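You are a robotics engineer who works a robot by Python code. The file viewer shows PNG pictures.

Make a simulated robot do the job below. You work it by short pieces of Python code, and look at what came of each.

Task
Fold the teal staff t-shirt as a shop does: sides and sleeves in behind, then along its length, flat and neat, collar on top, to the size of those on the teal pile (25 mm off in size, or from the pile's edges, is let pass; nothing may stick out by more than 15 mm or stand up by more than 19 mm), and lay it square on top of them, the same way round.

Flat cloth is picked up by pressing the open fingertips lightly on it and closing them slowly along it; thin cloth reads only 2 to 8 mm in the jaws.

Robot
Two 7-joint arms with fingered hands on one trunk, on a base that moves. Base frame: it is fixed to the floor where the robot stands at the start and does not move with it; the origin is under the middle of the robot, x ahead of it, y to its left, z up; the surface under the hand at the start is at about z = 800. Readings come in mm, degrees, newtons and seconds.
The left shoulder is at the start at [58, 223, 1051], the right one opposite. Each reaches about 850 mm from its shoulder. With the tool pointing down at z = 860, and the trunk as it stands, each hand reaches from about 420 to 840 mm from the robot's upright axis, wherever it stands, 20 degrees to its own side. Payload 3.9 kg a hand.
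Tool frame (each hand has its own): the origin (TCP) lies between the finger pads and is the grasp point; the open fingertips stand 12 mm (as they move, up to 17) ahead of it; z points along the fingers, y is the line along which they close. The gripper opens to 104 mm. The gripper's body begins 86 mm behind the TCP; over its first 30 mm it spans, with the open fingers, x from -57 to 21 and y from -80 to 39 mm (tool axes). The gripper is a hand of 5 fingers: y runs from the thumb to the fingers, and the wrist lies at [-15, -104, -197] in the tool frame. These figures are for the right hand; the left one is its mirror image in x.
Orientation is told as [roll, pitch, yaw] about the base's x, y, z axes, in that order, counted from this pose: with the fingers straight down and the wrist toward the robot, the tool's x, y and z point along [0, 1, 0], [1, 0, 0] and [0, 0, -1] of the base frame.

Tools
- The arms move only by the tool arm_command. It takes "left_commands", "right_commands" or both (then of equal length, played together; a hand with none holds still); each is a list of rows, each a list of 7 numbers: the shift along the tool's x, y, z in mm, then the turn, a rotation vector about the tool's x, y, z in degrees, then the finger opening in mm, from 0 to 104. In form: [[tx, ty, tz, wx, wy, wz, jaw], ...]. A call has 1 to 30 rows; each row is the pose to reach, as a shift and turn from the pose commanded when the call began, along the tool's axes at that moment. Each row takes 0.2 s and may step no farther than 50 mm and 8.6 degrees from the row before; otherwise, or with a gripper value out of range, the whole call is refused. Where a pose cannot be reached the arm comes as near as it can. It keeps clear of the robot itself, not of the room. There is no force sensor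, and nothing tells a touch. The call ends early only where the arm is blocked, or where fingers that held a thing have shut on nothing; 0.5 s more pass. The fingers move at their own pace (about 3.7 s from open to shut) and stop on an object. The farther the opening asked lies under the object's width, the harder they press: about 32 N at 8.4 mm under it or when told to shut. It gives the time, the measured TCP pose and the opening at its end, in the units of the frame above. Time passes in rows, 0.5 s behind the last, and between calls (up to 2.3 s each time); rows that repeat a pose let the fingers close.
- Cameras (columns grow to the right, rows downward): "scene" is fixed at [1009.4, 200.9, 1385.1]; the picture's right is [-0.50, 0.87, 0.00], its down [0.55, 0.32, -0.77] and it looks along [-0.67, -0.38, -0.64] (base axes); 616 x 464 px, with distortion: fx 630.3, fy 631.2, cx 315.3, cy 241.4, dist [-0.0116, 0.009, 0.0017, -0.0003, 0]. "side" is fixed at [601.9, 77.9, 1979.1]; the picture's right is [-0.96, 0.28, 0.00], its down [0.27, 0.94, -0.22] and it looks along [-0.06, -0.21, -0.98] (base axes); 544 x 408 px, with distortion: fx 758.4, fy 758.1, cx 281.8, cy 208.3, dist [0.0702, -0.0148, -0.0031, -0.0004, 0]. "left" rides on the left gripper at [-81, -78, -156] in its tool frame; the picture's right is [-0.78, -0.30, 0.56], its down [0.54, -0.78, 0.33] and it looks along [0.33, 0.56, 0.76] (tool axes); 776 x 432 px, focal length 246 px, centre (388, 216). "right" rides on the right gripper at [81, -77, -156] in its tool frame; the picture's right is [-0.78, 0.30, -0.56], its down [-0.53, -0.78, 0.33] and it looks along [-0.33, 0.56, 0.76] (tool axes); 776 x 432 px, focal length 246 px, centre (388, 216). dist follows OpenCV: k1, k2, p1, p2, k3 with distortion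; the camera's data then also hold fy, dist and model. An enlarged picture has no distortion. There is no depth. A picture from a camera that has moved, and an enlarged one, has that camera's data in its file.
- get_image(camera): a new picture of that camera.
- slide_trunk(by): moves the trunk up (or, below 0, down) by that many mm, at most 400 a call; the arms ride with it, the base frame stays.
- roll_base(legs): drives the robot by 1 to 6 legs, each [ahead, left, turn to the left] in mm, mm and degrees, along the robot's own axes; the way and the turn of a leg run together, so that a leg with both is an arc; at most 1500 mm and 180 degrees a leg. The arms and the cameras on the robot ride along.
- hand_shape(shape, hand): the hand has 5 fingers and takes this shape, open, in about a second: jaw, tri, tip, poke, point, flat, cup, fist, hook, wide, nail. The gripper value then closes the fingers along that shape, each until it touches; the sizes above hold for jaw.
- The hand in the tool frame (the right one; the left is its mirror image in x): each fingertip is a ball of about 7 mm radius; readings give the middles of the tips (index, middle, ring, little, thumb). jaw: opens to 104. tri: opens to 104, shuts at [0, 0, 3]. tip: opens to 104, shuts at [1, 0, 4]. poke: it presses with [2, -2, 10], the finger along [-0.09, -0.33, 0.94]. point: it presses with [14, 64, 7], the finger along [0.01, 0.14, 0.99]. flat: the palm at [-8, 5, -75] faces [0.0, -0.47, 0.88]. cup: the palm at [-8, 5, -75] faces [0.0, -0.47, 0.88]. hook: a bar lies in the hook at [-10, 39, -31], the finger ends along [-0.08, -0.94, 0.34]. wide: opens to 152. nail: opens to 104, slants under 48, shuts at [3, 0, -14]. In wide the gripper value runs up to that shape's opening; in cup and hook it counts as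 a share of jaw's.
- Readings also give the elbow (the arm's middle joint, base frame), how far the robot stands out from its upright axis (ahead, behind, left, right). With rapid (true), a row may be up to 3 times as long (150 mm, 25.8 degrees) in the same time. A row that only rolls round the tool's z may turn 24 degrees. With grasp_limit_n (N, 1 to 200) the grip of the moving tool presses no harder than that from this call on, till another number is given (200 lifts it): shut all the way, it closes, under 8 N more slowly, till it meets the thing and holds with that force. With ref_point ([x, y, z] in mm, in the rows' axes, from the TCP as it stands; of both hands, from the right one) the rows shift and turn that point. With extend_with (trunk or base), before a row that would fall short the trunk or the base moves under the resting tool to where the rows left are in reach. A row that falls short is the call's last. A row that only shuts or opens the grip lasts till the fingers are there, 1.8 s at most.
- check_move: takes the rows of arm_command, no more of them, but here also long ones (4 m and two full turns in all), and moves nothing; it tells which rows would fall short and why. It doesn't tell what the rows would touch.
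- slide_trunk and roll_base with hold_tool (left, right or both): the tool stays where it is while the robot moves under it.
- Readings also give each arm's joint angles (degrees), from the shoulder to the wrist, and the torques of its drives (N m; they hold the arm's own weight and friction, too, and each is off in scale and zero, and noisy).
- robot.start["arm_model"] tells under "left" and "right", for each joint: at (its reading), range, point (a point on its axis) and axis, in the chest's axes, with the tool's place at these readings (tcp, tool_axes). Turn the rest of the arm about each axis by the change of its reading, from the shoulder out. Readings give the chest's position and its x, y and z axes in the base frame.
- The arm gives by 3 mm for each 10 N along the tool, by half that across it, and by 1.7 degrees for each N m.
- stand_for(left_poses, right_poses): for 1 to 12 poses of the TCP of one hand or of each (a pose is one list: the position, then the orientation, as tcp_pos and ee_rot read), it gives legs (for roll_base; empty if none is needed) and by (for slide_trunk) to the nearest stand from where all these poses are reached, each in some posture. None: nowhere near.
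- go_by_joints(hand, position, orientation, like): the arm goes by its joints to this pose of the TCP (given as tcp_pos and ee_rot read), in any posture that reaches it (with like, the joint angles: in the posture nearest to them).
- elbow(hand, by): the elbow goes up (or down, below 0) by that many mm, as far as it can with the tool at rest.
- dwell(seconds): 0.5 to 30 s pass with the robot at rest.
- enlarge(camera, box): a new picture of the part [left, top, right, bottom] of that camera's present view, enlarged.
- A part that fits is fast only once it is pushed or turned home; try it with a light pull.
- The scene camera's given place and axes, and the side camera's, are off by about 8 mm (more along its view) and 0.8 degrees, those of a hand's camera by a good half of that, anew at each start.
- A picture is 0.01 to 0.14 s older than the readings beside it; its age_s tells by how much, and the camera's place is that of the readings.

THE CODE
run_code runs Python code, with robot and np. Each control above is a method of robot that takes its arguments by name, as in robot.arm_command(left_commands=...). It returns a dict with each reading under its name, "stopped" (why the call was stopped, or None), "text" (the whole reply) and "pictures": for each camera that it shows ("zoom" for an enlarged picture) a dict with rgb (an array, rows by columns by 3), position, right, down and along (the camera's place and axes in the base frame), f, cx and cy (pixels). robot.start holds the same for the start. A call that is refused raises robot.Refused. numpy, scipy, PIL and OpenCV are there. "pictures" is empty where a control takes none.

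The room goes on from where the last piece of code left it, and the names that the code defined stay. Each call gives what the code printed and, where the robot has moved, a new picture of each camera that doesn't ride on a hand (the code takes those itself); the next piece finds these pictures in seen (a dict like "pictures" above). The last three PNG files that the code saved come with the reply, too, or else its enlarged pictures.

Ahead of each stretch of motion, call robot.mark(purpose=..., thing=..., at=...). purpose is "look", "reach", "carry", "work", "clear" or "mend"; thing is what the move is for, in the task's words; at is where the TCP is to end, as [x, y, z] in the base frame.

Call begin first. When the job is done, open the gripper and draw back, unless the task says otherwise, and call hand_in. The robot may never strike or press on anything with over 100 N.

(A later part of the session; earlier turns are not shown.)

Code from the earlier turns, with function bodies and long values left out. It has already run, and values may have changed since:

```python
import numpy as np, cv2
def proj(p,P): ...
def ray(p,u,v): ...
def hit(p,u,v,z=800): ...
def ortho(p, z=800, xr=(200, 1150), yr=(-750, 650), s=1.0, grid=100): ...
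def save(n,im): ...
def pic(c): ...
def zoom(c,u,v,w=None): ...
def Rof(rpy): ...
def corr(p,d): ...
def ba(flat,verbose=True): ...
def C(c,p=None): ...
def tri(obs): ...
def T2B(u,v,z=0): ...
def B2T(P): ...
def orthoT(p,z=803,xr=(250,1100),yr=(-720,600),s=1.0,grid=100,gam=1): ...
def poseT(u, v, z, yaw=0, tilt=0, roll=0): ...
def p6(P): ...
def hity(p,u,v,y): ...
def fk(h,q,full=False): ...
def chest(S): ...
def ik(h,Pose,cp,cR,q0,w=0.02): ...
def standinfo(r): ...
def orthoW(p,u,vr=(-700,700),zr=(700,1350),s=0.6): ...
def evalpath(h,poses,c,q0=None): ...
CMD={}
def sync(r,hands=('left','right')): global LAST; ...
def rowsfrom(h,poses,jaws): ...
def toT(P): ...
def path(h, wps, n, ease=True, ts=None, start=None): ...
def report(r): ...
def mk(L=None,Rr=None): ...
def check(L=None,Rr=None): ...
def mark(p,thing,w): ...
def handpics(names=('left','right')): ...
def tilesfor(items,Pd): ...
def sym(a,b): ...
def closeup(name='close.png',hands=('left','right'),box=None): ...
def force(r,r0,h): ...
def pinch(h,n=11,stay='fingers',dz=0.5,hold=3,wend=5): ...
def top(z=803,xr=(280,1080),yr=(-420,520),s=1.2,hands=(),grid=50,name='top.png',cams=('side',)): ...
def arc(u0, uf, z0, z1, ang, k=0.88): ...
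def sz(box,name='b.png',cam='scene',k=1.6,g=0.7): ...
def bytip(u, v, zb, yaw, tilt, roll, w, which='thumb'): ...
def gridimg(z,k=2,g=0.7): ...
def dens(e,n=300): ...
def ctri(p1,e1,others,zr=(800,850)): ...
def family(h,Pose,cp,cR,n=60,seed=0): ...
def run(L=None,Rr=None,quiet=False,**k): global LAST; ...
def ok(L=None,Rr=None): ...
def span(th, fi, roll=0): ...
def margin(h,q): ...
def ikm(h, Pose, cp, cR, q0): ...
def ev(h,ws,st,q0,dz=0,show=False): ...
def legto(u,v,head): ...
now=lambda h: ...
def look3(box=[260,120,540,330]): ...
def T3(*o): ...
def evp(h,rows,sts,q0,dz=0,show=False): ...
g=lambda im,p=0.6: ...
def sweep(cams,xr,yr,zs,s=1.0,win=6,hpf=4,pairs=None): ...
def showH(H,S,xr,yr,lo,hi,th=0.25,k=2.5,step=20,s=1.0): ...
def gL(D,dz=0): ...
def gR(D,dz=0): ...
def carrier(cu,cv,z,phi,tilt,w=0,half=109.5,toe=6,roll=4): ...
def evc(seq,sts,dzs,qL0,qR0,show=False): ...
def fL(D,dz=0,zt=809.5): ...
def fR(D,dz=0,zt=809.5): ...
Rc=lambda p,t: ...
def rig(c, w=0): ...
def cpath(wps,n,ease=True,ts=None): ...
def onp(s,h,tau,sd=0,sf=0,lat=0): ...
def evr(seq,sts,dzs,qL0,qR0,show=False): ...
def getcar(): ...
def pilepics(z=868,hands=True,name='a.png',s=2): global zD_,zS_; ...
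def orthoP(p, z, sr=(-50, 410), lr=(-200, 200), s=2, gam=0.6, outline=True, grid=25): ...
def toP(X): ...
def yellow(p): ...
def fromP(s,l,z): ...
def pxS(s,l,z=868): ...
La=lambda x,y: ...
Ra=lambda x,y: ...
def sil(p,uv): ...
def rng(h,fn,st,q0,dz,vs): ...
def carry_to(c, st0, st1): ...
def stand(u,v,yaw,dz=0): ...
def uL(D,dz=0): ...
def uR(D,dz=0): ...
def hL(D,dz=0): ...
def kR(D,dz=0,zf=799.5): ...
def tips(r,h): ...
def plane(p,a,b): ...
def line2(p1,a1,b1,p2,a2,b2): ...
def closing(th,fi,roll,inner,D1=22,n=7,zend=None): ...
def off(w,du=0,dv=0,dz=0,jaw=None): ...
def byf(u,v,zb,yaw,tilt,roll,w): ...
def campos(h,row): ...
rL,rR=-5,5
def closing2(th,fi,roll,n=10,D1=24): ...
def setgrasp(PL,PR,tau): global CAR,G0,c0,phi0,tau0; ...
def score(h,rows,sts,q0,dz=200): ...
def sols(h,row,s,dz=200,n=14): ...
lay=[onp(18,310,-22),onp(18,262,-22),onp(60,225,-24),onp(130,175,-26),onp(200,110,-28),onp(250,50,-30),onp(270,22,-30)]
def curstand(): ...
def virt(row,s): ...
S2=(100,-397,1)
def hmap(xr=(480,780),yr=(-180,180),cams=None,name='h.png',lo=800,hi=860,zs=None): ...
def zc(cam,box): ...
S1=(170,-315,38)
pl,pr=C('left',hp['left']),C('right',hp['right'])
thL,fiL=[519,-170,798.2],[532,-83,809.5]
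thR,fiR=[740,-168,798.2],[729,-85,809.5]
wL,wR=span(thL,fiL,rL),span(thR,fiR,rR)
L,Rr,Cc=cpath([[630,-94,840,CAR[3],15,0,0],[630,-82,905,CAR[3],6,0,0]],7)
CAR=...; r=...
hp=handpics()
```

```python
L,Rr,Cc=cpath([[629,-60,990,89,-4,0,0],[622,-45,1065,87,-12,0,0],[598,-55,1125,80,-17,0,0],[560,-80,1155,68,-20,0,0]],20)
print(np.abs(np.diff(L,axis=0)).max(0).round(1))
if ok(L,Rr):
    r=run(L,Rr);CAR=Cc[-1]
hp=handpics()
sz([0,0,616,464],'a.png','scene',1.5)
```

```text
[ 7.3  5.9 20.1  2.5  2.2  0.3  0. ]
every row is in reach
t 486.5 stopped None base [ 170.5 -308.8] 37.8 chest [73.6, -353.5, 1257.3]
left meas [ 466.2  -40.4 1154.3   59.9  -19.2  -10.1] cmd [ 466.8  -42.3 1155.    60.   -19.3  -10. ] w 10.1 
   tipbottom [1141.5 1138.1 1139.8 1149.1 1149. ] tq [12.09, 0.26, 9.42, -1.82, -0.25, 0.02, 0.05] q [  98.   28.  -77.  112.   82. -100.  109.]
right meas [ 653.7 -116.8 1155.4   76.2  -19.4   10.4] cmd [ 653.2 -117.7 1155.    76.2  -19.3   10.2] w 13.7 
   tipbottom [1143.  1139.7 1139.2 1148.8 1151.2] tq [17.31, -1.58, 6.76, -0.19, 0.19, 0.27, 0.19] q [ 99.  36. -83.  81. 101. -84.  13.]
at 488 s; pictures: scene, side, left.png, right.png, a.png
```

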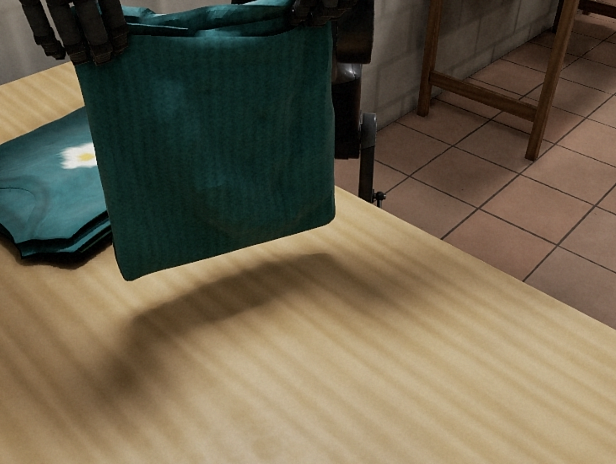

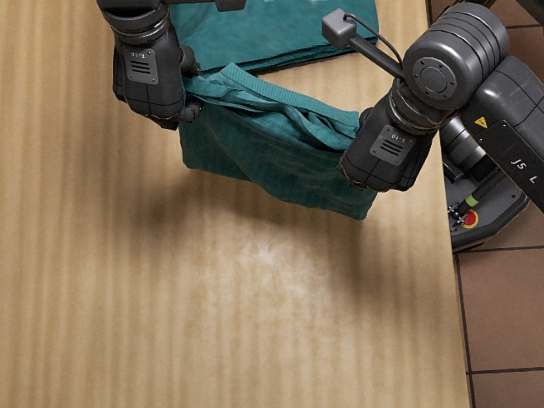

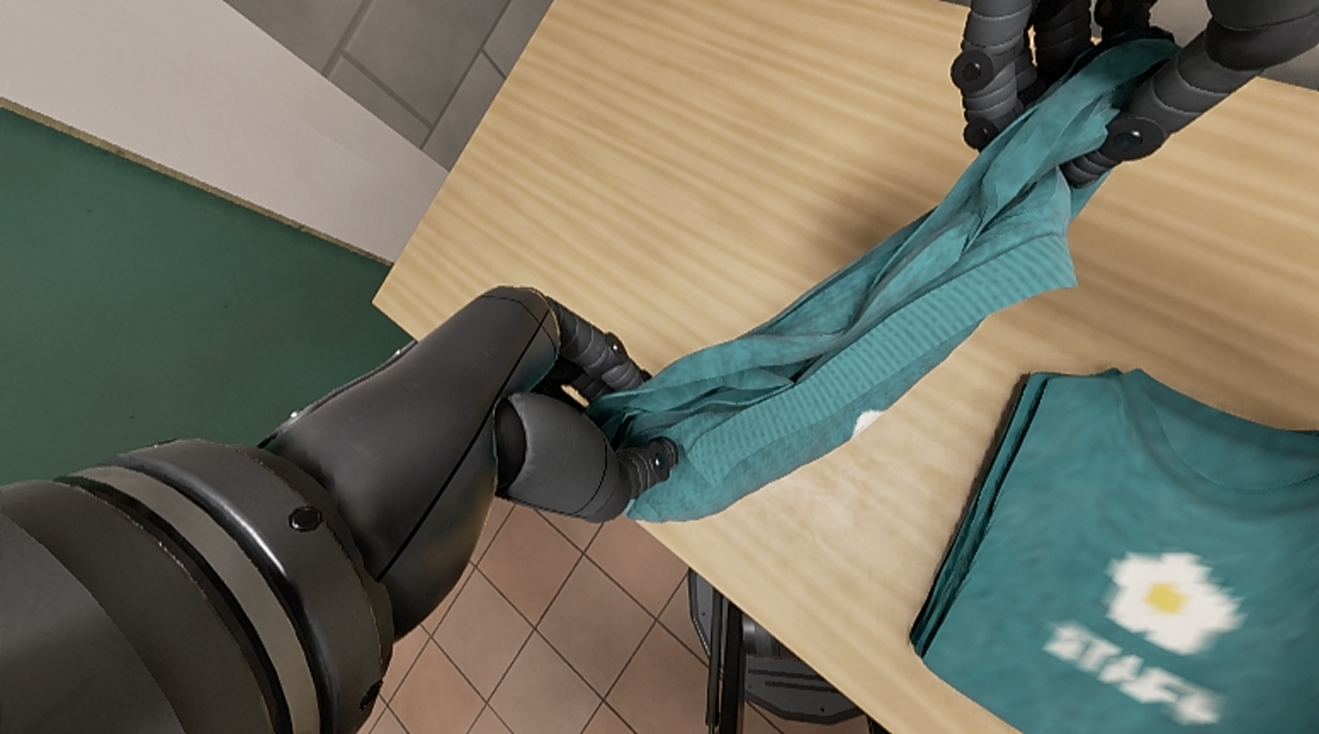

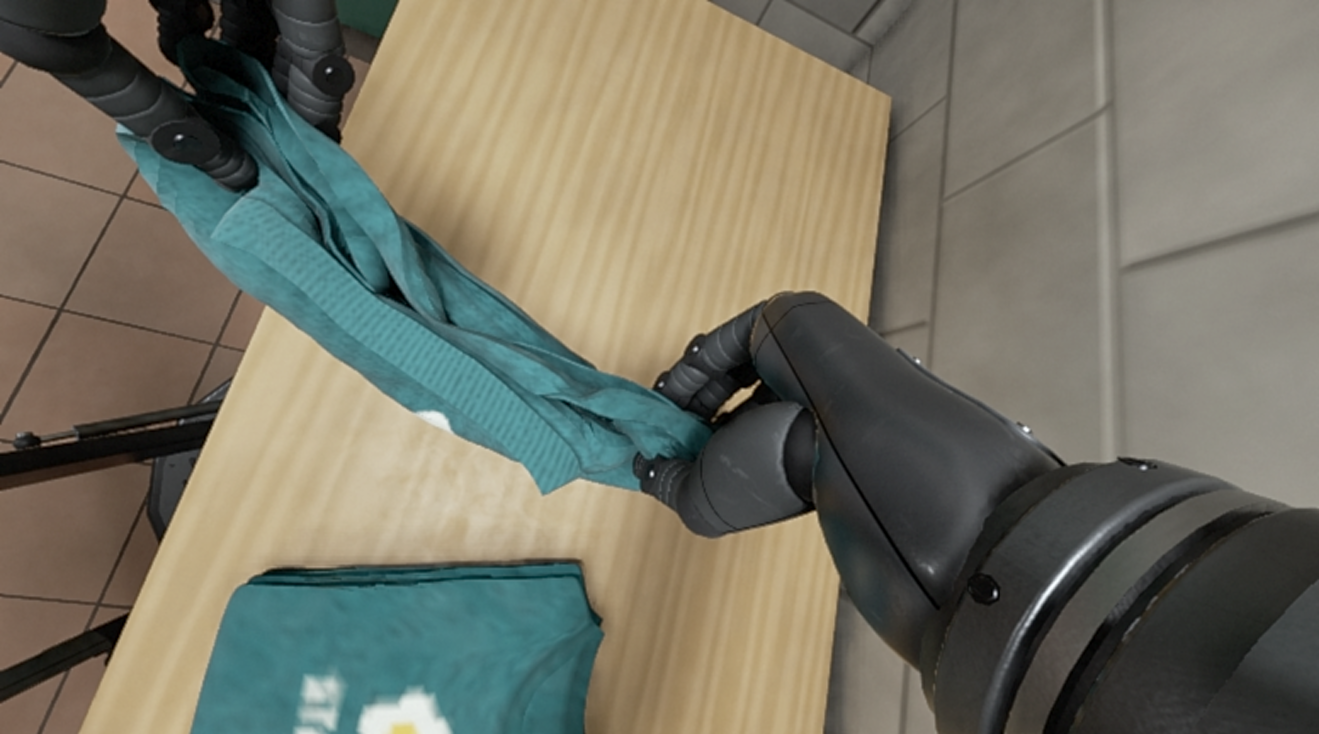

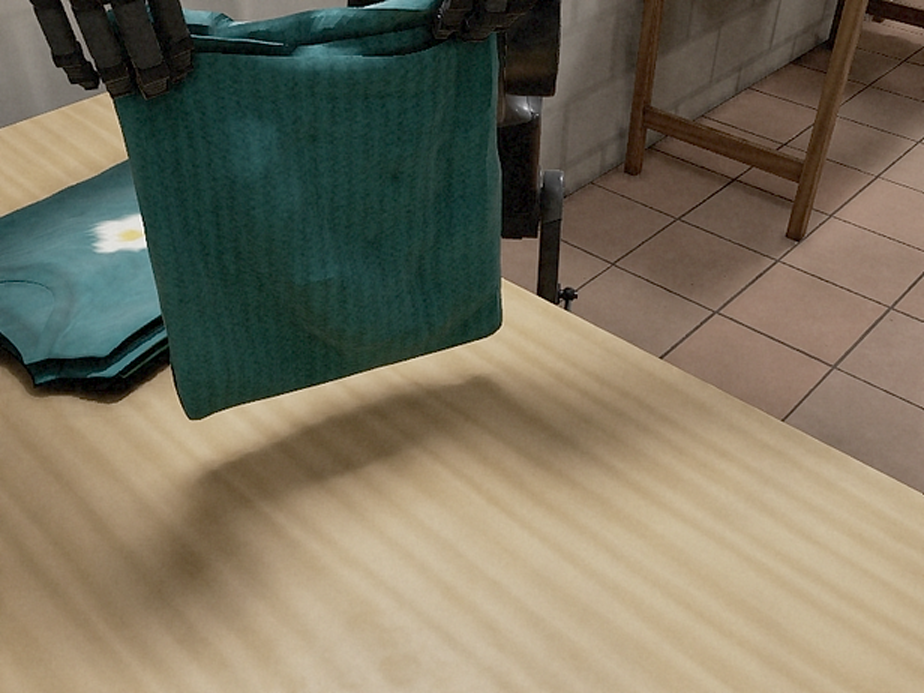

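```python
sc,sd=C('scene',seen['scene']),C('side',seen['side'])
pa,pb=T3((sc,(128,280),1),(sd,(187,167),1)),T3((sc,(333,221),1),(sd,(363,219),1));print(pa,pb,CAR)
d=pb[0]-pa[0];print(np.linalg.norm(d),np.degrees(np.arctan2(d[1],d[0]))-90,(pa[0]+pb[0])/2)
S1=curstand();print(S1)
cT=carry_to(onp(18,320,-22),S1,S2);print(np.round(cT))
print(legto(*S2))
```

```text
(array([ 696., -100.,  883.]), np.float64(0.1)) (array([437.,  -7., 869.]), np.float64(0.3)) [ 560.  -80. 1155.   68.  -20.    0.    0.]
275.5467292493235 70.24813877128474 [566.5 -53.5 876. ]
(np.float64(170.45239269432153), np.float64(-308.8106731069715), 37.8)
[ 446. -151. 1169.   44.  -22.    0.    0.]
[-97.41110216011374, -60.820666055288065, -36.8]
at 488 s; pictures: none, as the robot has not moved
```

```python
S2=(100,-397,1)
cT=carry_to(onp(14,331,-22),S1,S2);print(np.round(cT))
L,Rr,Cc=cpath([[505,-112,1176,56,-21,0,0],cT],12)
print(np.abs(np.diff(L,axis=0)).max(0).round(1))
if ok(L,Rr):
    r=run(L,Rr);CAR=Cc[-1]
    if not r['stopped']:
        print(B2T(r['left_elbow']),B2T(r['right_elbow']))
        r=robot.roll_base(legs=[legto(*S2)]);sync(r);CAR=getcar();report(r);print(np.round(CAR,1),toP(CAR[:3]),B2T(r['right_elbow']))
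hp=handpics()
sz([0,0,400,300],'a.png','scene',2)
```

```text
[ 443. -154. 1180.   44.  -22.    0.    0.]
[10.4  4.9  4.6  2.7  0.2  0.   0. ]
every row is in reach
t 490.4 stopped None base [ 170.5 -308.8] 37.8 chest [72.9, -354.0, 1256.9]
left meas [ 373.2  -79.9 1179.3   35.4  -21.2  -10.4] cmd [ 373.3  -81.5 1180.    35.7  -21.3  -10.3] w 10.3 
   tipbottom [1166.3 1162.7 1164.4 1173.6 1174.3] tq [10.49, -0.9, 8.47, -2.89, -0.16, 0.19, 0.03] q [ 99.  36. -70. 127.  95. -98.  95.]
right meas [ 513.4 -225.5 1180.2   52.2  -21.5   10.5] cmd [ 512.5 -226.6 1180.    52.1  -21.3   10.5] w 13.7 
   tipbottom [1167.4 1164.1 1163.7 1173.1 1175.3] tq [12.19, -2.78, 5.6, -1.93, -0.18, 0.24, 0.18] q [108.  53. -82. 124. 103. -87.  64.]
[ 148.18914303  178.26098252 1307.        ] [ 627.19050878 -557.91134215 1327.        ]
t 492.9 stopped None base [ 102.7 -400.5] 0.3 chest [-14.8, -405.9, 1256.9]
left meas [ 404.7 -337.9 1179.5   -2.2  -21.2  -10.5] cmd [ 404.7 -337.9 1179.5   -2.2  -21.2  -10.5] w 10.3 
   tipbottom [1166.5 1162.9 1164.6 1173.7 1175.4] tq [10.65, -0.64, 8.53, -2.94, -0.17, 0.25, 0.03] q [ 99.  36. -69. 127.  95. -98.  95.]
right meas [ 426.6 -539.3 1180.7   14.6  -21.6   10.5] cmd [ 426.6 -539.3 1180.7   14.6  -21.6   10.5] w 13.7 
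   tipbottom [1167.9 1164.6 1164.2 1173.6 1175.8] tq [12.42, -2.43, 5.45, -2.08, -0.18, 0.16, 0.22] q [108.  53. -82. 124. 103. -87.  64.]
[ 415.7 -438.6 1180.1    6.2  -22.     0.     0. ] [ 18.4  -2.9 331.1] [ 313.26289399 -873.29912358 1327.        ]
at 494 s; pictures: scene, side, left.png, right.png, a.png
```

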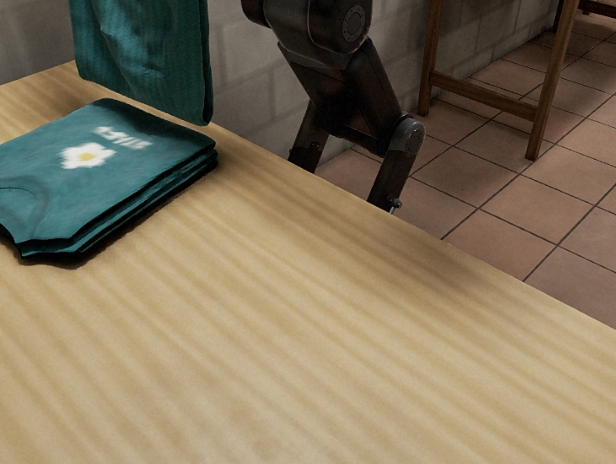

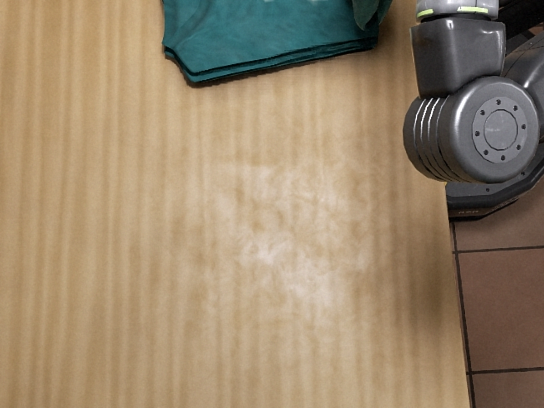

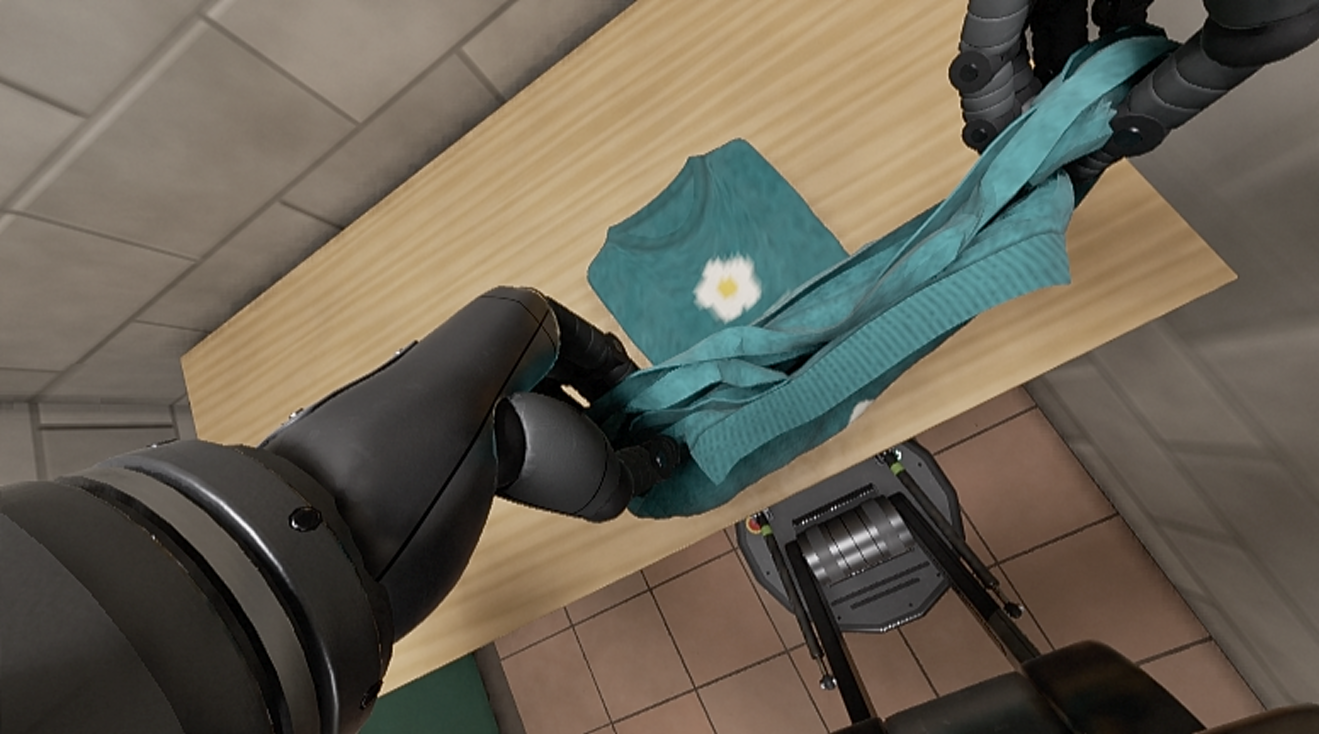

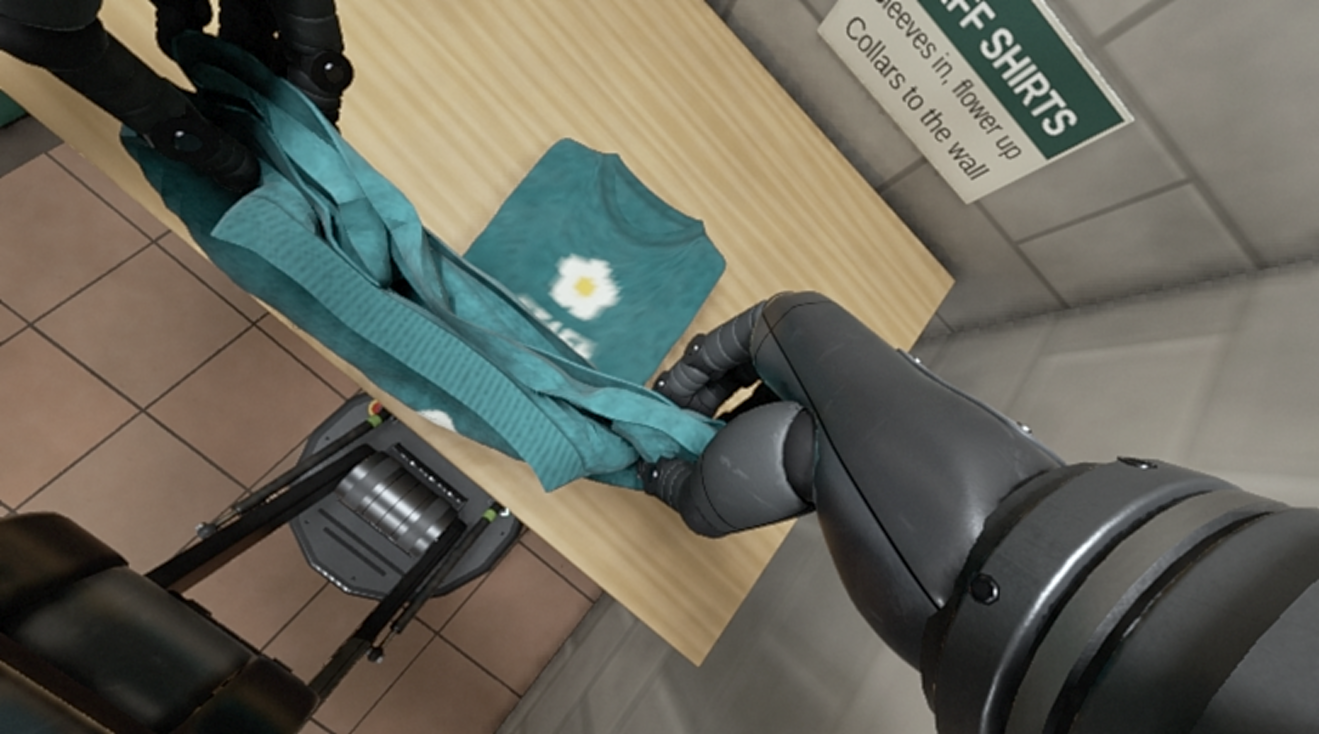

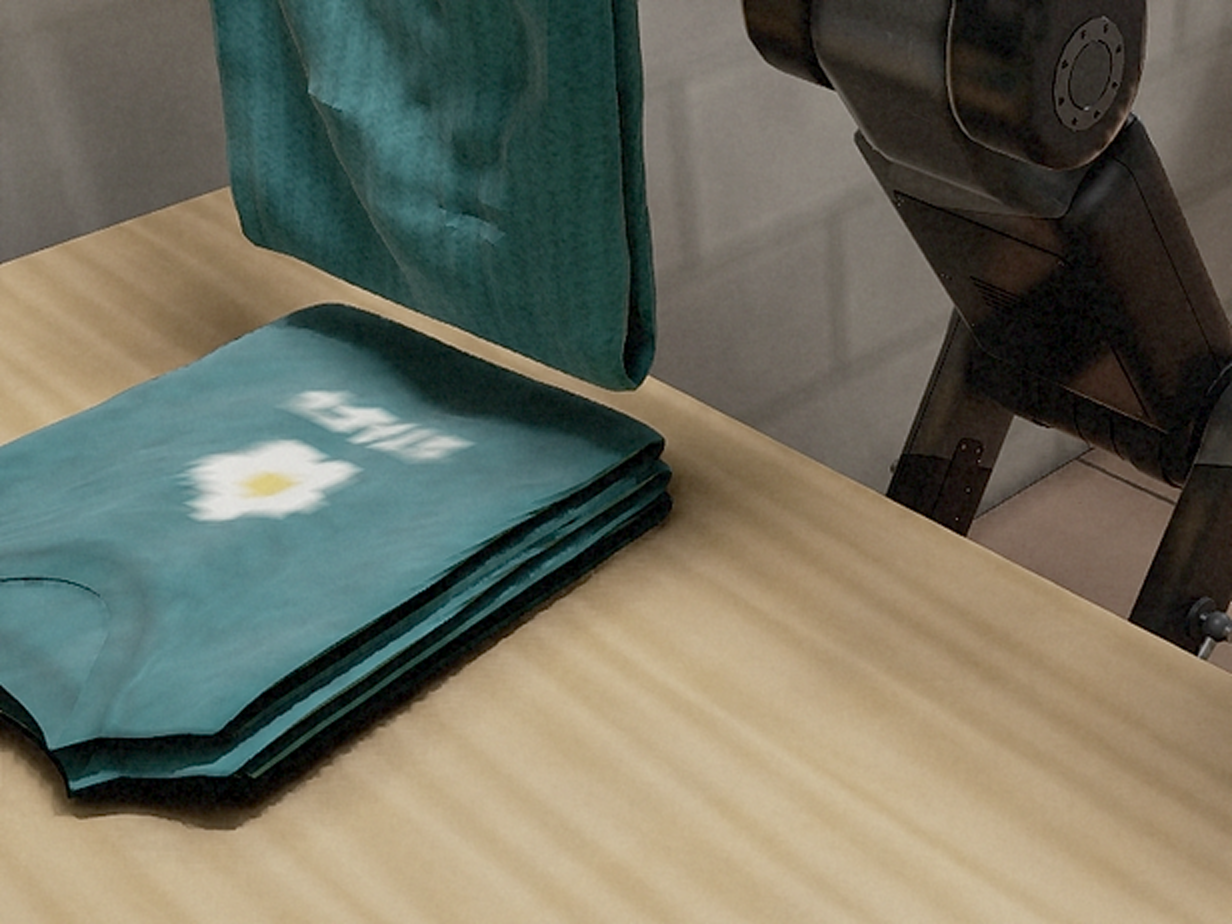

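```python
zS=zc('scene',[0,0,320,260]);save('a.png',cv2.resize(g(zS['rgb'],0.7),None,fx=1.6,fy=1.6,interpolation=cv2.INTER_CUBIC))
zD=zc('side',[110,0,390,140]);save('b.png',cv2.resize(g(zD['rgb'],0.7),None,fx=1.8,fy=1.8,interpolation=cv2.INTER_CUBIC))
pl=pic('left');pr=pic('right');save('c.png',np.vstack([g(pl['rgb'],0.8),g(pr['rgb'],0.8)]))
print(zS['rgb'].shape,zD['rgb'].shape)
```

```text
(462, 616, 3) (410, 544, 3)
at 494 s; pictures: a.png, b.png, c.png
```

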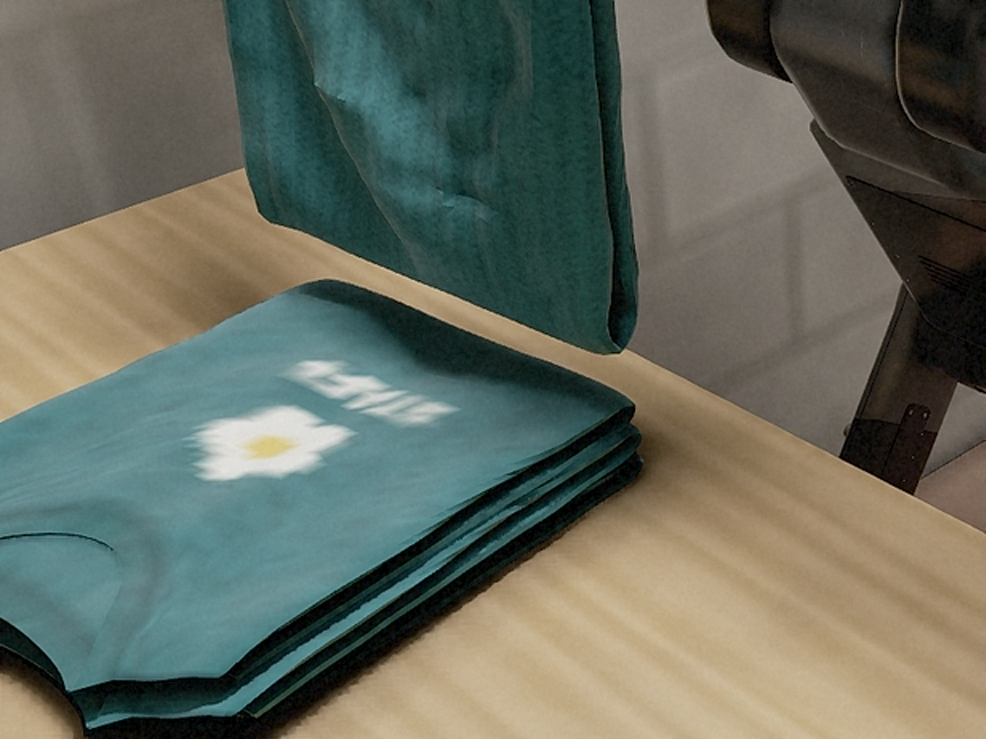

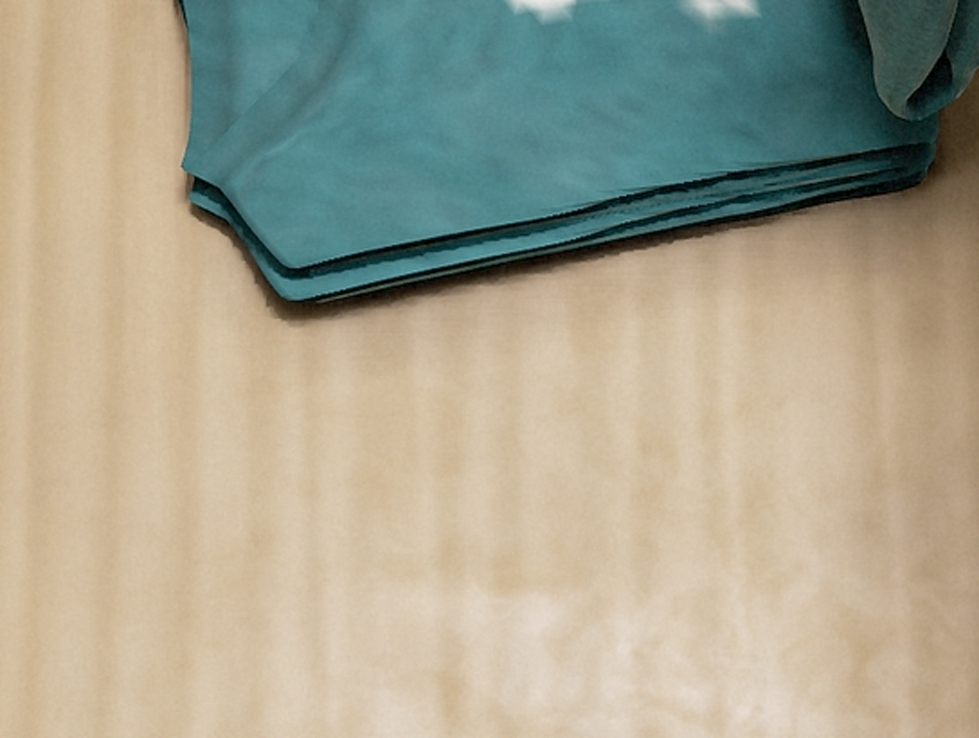

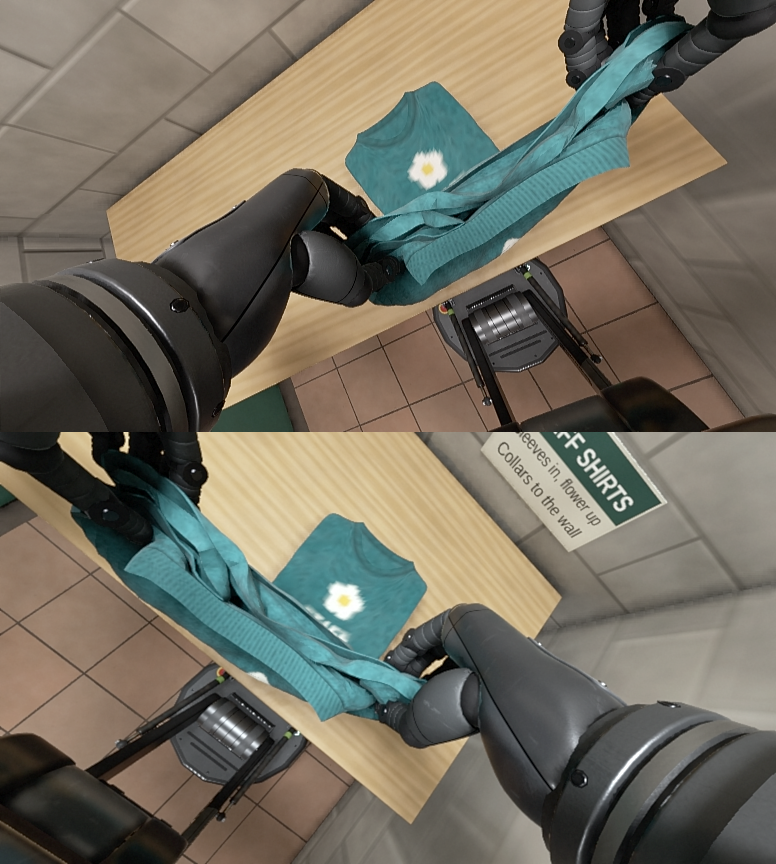

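```python
X,e=T3((zS,(612,353),1.6),(zD,(912,119),1.8));print(X,e,toP(X))
X,e=T3((zS,(634,405),1.6),(zD,(934,142),1.8));print('pile corner',X,e,toP(X))
# right bottom corner by height assumption
for z in (895,900,908,915):
    P=hit(zS,np.array([266,221])/1.6,z);print(z,toP(B2T(P)))
for z in (885,890,895,900):
    P=hit(zS,np.array([612,353])/1.6,z);print('L',z,toP(B2T(P)))
for nm,uv in(('pileR',(322,279)),('pileL',(634,403))):print(nm,toP(B2T(hit(zS,np.array(uv)/1.6,847))))
```

```text
[ 403. -300.  889.] 1.6 [ 22.8 136.2  40. ]
pile corner [ 386. -309.  845.] 0.8 [  4.8 129.4  -4. ]
Traceback (most recent call last):
  File "code242", line 5, in <module>
    P=hit(zS,np.array([266,221])/1.6,z);print(z,toP(B2T(P)))
  File "code2", line 26, in hit
    d=ray(p,u,v);t=(z-p['position'][2])/d[2]
  File "code2", line 23, in ray
    d=p['along']+x*p['right']+y*p['down']
                 ~^~~~~~~~~~~
ValueError: operands could not be broadcast together with shapes (2,) (3,)
at 494 s; pictures: none, as the robot has not moved
```

```python
H=lambda p,x,y,k,z: toP(B2T(hit(p,x/k,y/k,z)))
for z in (895,900,908,915): print(z,H(zS,266,221,1.6,z))
for z in (885,890,895,900): print('L',z,H(zS,612,353,1.6,z))
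print(H(zS,322,279,1.6,847),H(zS,634,403,1.6,847))
print(toP(np.array(toT(CMD['left'])[:3])),toP(np.array(toT(CMD['right'])[:3])))
```

```text
895 [  33.5 -146.1   46. ]
900 [  39.6 -136.8   51. ]
908 [  49.5 -121.8   59. ]
915 [  58.1 -108.8   66. ]
L 885 [ 17.7 128.9  36. ]
L 890 [ 23.9 135.4  41. ]
L 895 [ 30.1 141.8  46. ]
L 900 [ 36.3 148.3  51. ]
[   8.6 -138.6   -2. ] [  6.2 129.9  -2. ]
[ 19.9  98.4 330.5] [  17.  -104.1  331.7]
at 494 s; pictures: none, as the robot has not moved
```

```python
pilepics(848);refS,refD=zS_,zD_
refS_full=pic('scene');refD_full=pic('side')
save('b.png',cv2.resize(g(refS_full['rgb'],0.7),None,fx=1.6,fy=1.6,interpolation=cv2.INTER_CUBIC))
```

```text
at 494 s; pictures: a.png, b.png
```

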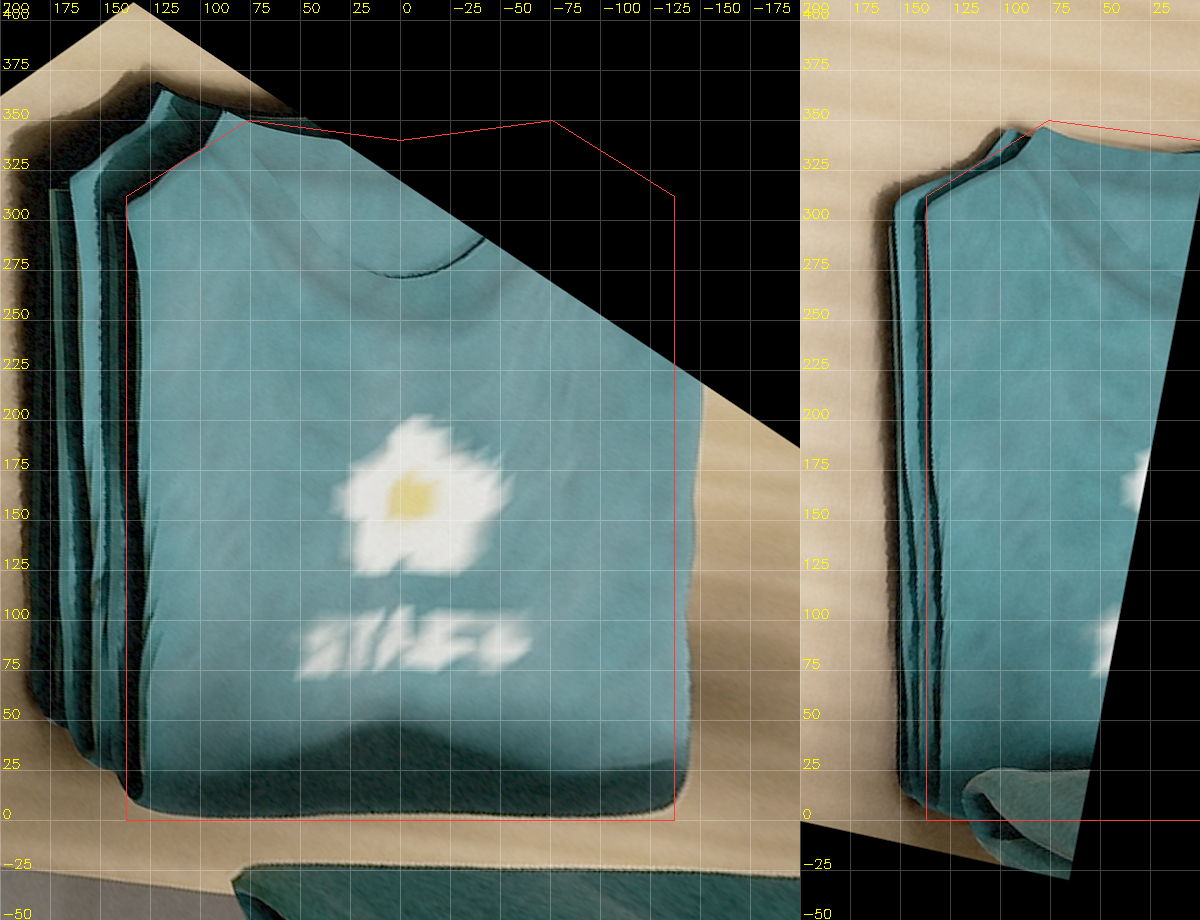

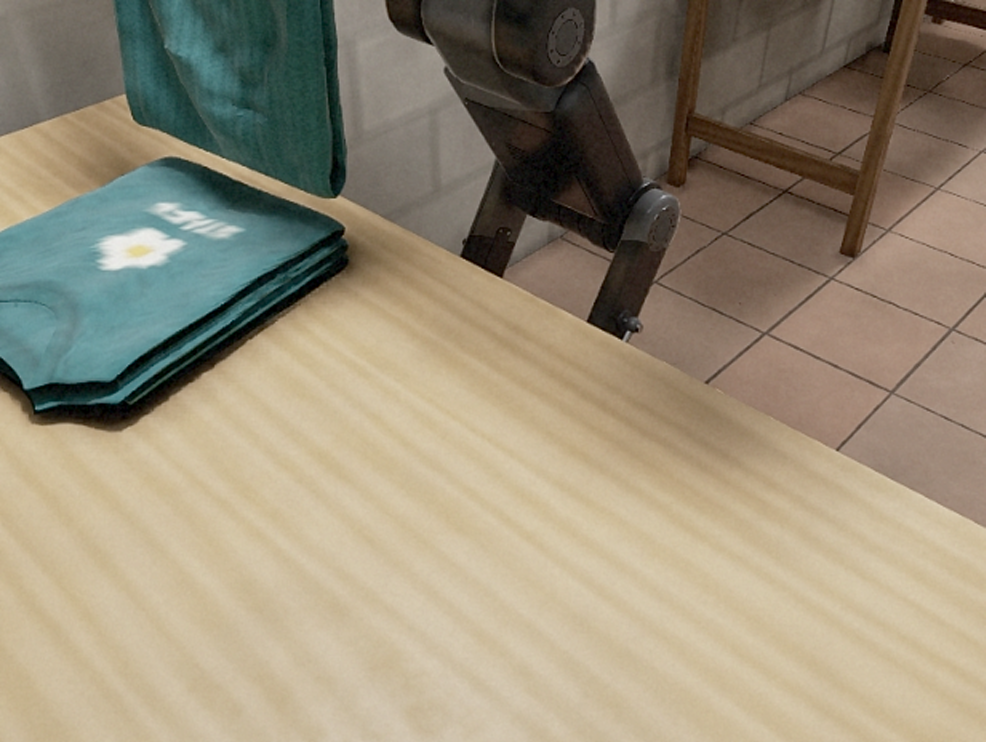

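```python
wps=[onp(2,312,-22,-3,0,-4),onp(-3,288,-22,-4,0,-5),onp(18,268,-22,-4,0.5,-5),onp(70,232,-24,-4,1,-5)]
L,Rr,Cc=cpath(wps,14)
print(np.round([toP(c[:3]) for c in Cc]))
if ok(L,Rr):
    fin=onp(272,22,-30,0,5,-5)
    mark('carry','teal staff t-shirt',fin)
    run(L,Rr);CAR=Cc[-1]
    zS=zc('scene',[0,0,320,260]);save('a.png',cv2.resize(g(zS['rgb'],0.7),None,fx=1.6,fy=1.6,interpolation=cv2.INTER_CUBIC))
    zD=zc('side',[110,0,390,140]);save('b.png',cv2.resize(g(zD['rgb'],0.7),None,fx=1.8,fy=1.8,interpolation=cv2.INTER_CUBIC))
    pl=pic('left');pr=pic('right');save('c.png',np.vstack([g(pl['rgb'],0.8),g(pr['rgb'],0.8)]))
```

```text
[[ 15.  -3. 328.]
 [ 10.  -3. 324.]
 [  4.  -4. 316.]
 [  0.  -4. 306.]
 [ -3.  -5. 293.]
 [  0.  -5. 281.]
 [ 13.  -5. 272.]
 [ 24.  -5. 263.]
 [ 35.  -5. 255.]
 [ 44.  -5. 248.]
 [ 53.  -5. 242.]
 [ 61.  -5. 237.]
 [ 66.  -5. 234.]
 [ 70.  -5. 232.]]
every row is in reach
t 497.7 stopped None base [ 102.6 -400.5] 0.2 chest [-15.3, -406.3, 1257.1]
left meas [ 455.2 -335.2 1085.2   -1.2  -23.   -10.5] cmd [ 455.8 -334.5 1085.    -1.2  -23.3  -10.6] w 10.3 
   tipbottom [1071.8 1068.3 1070.1 1079.1 1081.4] tq [11.29, 0.63, 9.68, -0.69, -0.25, 0.26, 0.01] q [ 88.  38. -78. 122.  81. -90.  87.]
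right meas [ 477.7 -534.1 1077.    15.5  -23.4   10.8] cmd [ 478.4 -534.4 1077.    15.4  -23.3   10.8] w 13.7 
   tipbottom [1063.8 1060.5 1060.2 1069.3 1072.4] tq [14.73, -1.07, 6.39, 0.02, -0.15, 0.18, 0.24] q [ 96.  50. -90. 118.  90. -77.  58.]
at 498 s; pictures: scene, side, a.png, b.png, c.png
```

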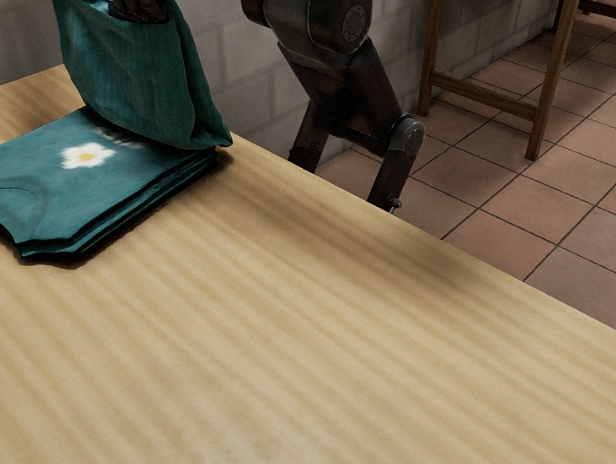

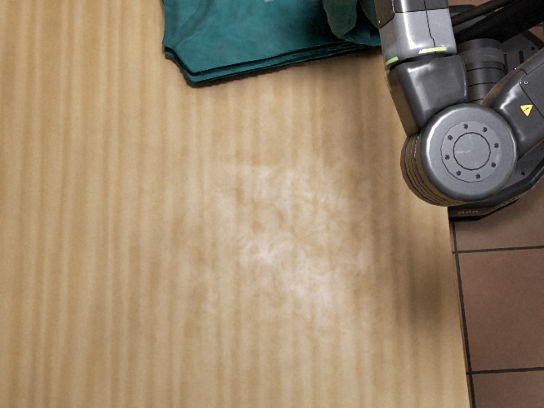

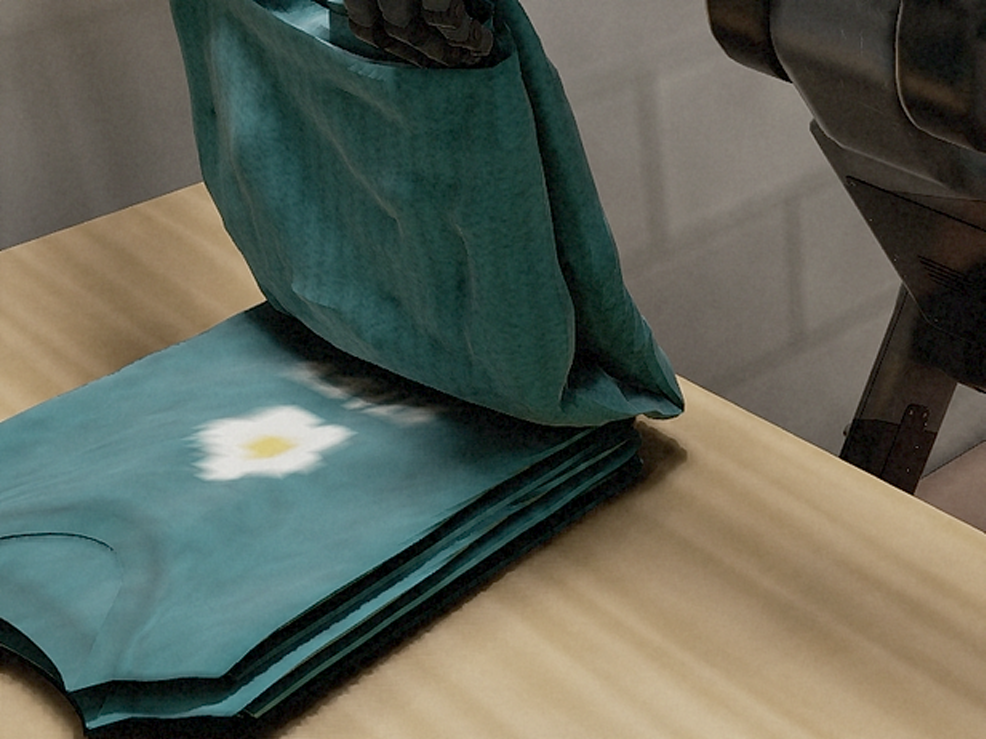

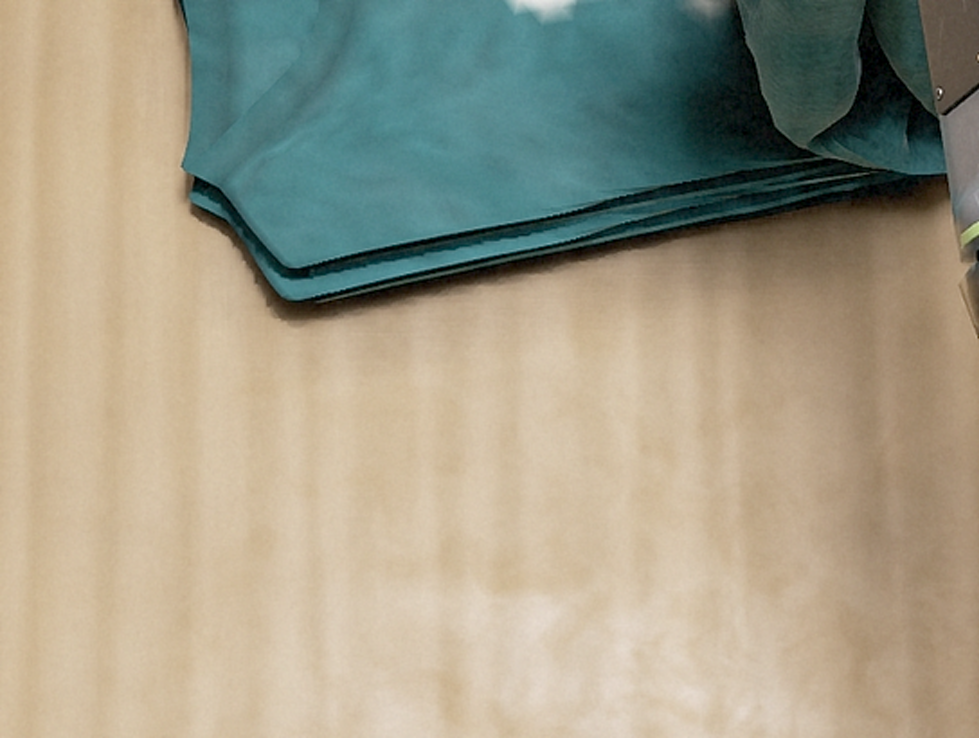

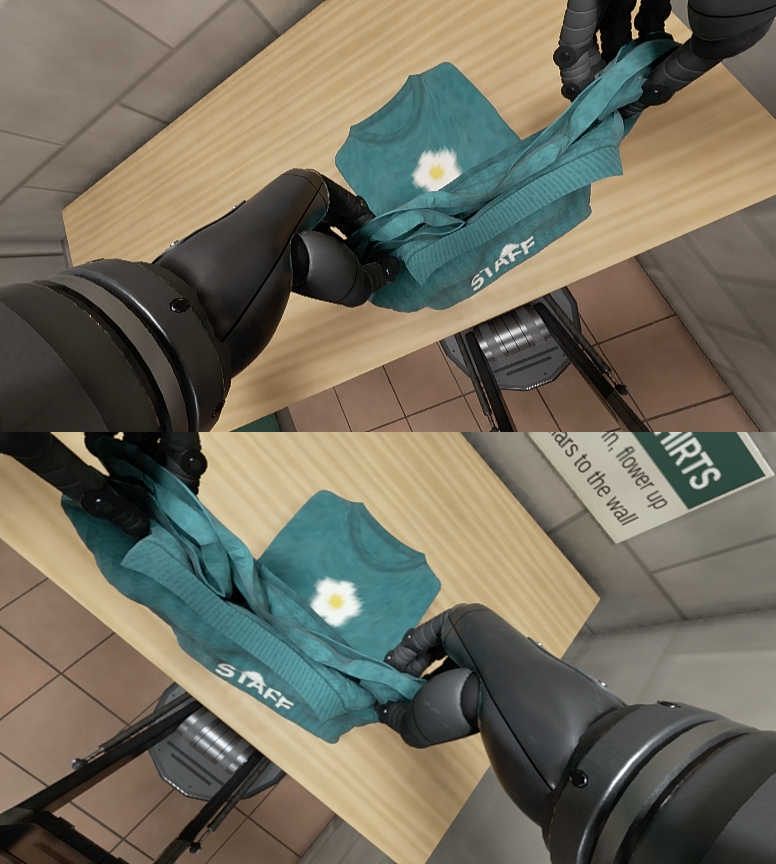

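```python
for z in (849,855,862): print(z,H(zS,684,412,1.6,z),H(zS,580,426,1.6,z),H(zS,270,303,1.6,z))
X,e=T3((zS,(575,352),1.6),(zD,(812,148),1.8));print(toP(X),e)
X,e=T3((zS,(640,415),1.6),(zD,(905,172),1.8));print(toP(X),e)
pl=C('left',pl) if False else pl
save('a.png',np.hstack([orthoP(pl,858,sr=(-90,380)),orthoP(pr,858,sr=(-90,380))]))
```

```text
849 [ -0.8 162.5   0. ] [ 44.9 124.1   0. ] [  51.4 -136.8    0. ]
855 [  6.4 169.4   6. ] [ 51.6 131.4   6. ] [  58.  -126.6    6. ]
862 [ 14.7 177.4  13. ] [ 59.3 139.9  13. ] [  65.6 -114.8   13. ]
[ 72.7 157.3  71. ] 1.3
[ 22.1 147.4   4. ] 1.8
at 498 s; pictures: a.png
```

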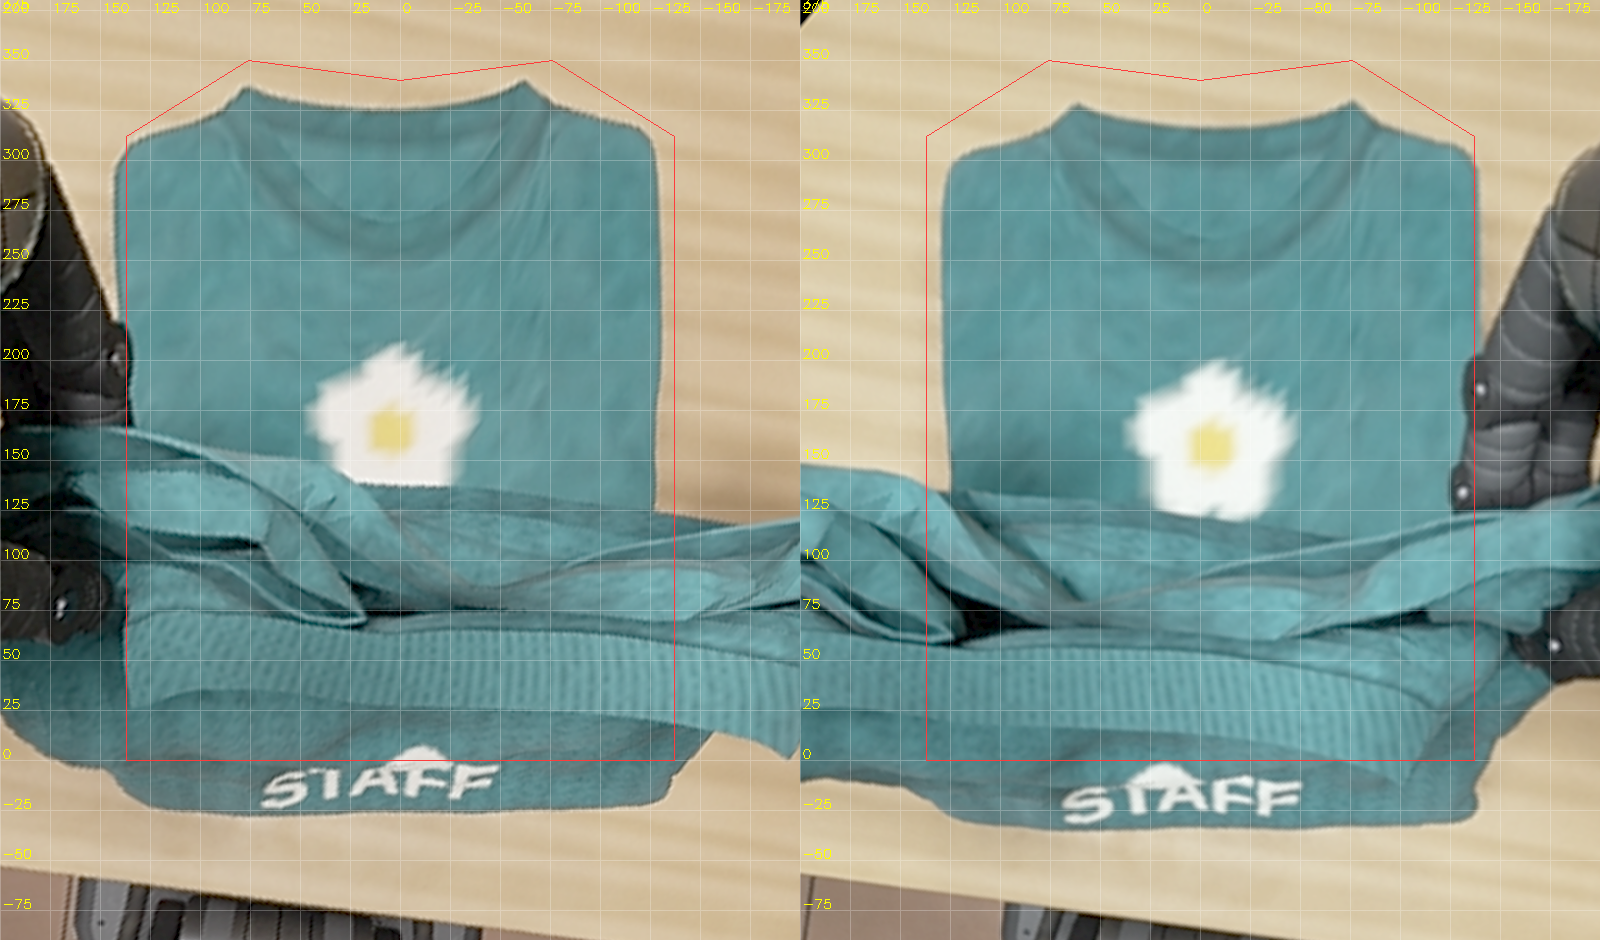

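```python
wps=[onp(140,185,-26,-3,2,-5),onp(205,120,-28,-2,3,-5),onp(246,66,-30,-1,4,-5)]
L,Rr,Cc=cpath(wps,14)
if ok(L,Rr):
    run(L,Rr);CAR=Cc[-1]
    zS=zc('scene',[0,40,320,280]);save('a.png',cv2.resize(g(zS['rgb'],0.7),None,fx=1.6,fy=1.6,interpolation=cv2.INTER_CUBIC))
    zD=zc('side',[110,0,390,140])
    pl=pic('left');pr=pic('right');save('c.png',np.vstack([g(pl['rgb'],0.8),g(pr['rgb'],0.8)]))
    save('b.png',np.hstack([orthoP(zS,860,sr=(-90,380)),orthoP(pl,860,sr=(-90,380)),orthoP(pr,860,sr=(-90,380))]))
```

```text
every row is in reach
t 501.6 stopped None base [ 102.6 -400.5] 0.2 chest [-14.3, -406.3, 1260.8]
left meas [ 632.6 -313.   916.6   -1.6  -29.1  -11.6] cmd [ 633.5 -312.7  916.    -1.7  -29.2  -11.6] w 10.3 
   tipbottom [902.2 899.1 900.4 908.7 913.6] tq [15.02, 1.5, 9.13, 0.7, -0.03, 0.5, -0.02] q [ 73.  24. -83.  69.  76. -71.  50.]
right meas [ 649.3 -512.9  914.1   15.9  -28.8   12. ] cmd [ 650.1 -513.3  914.    15.9  -29.2   11.8] w 13.7 
   tipbottom [900.  896.6 896.3 904.5 910.2] tq [19.48, 0.4, 5.35, 1.35, -0.02, 0.35, 0.3] q [ 78.  23. -92.  60.  89. -67.  26.]
at 502 s; pictures: scene, side, a.png, c.png
```

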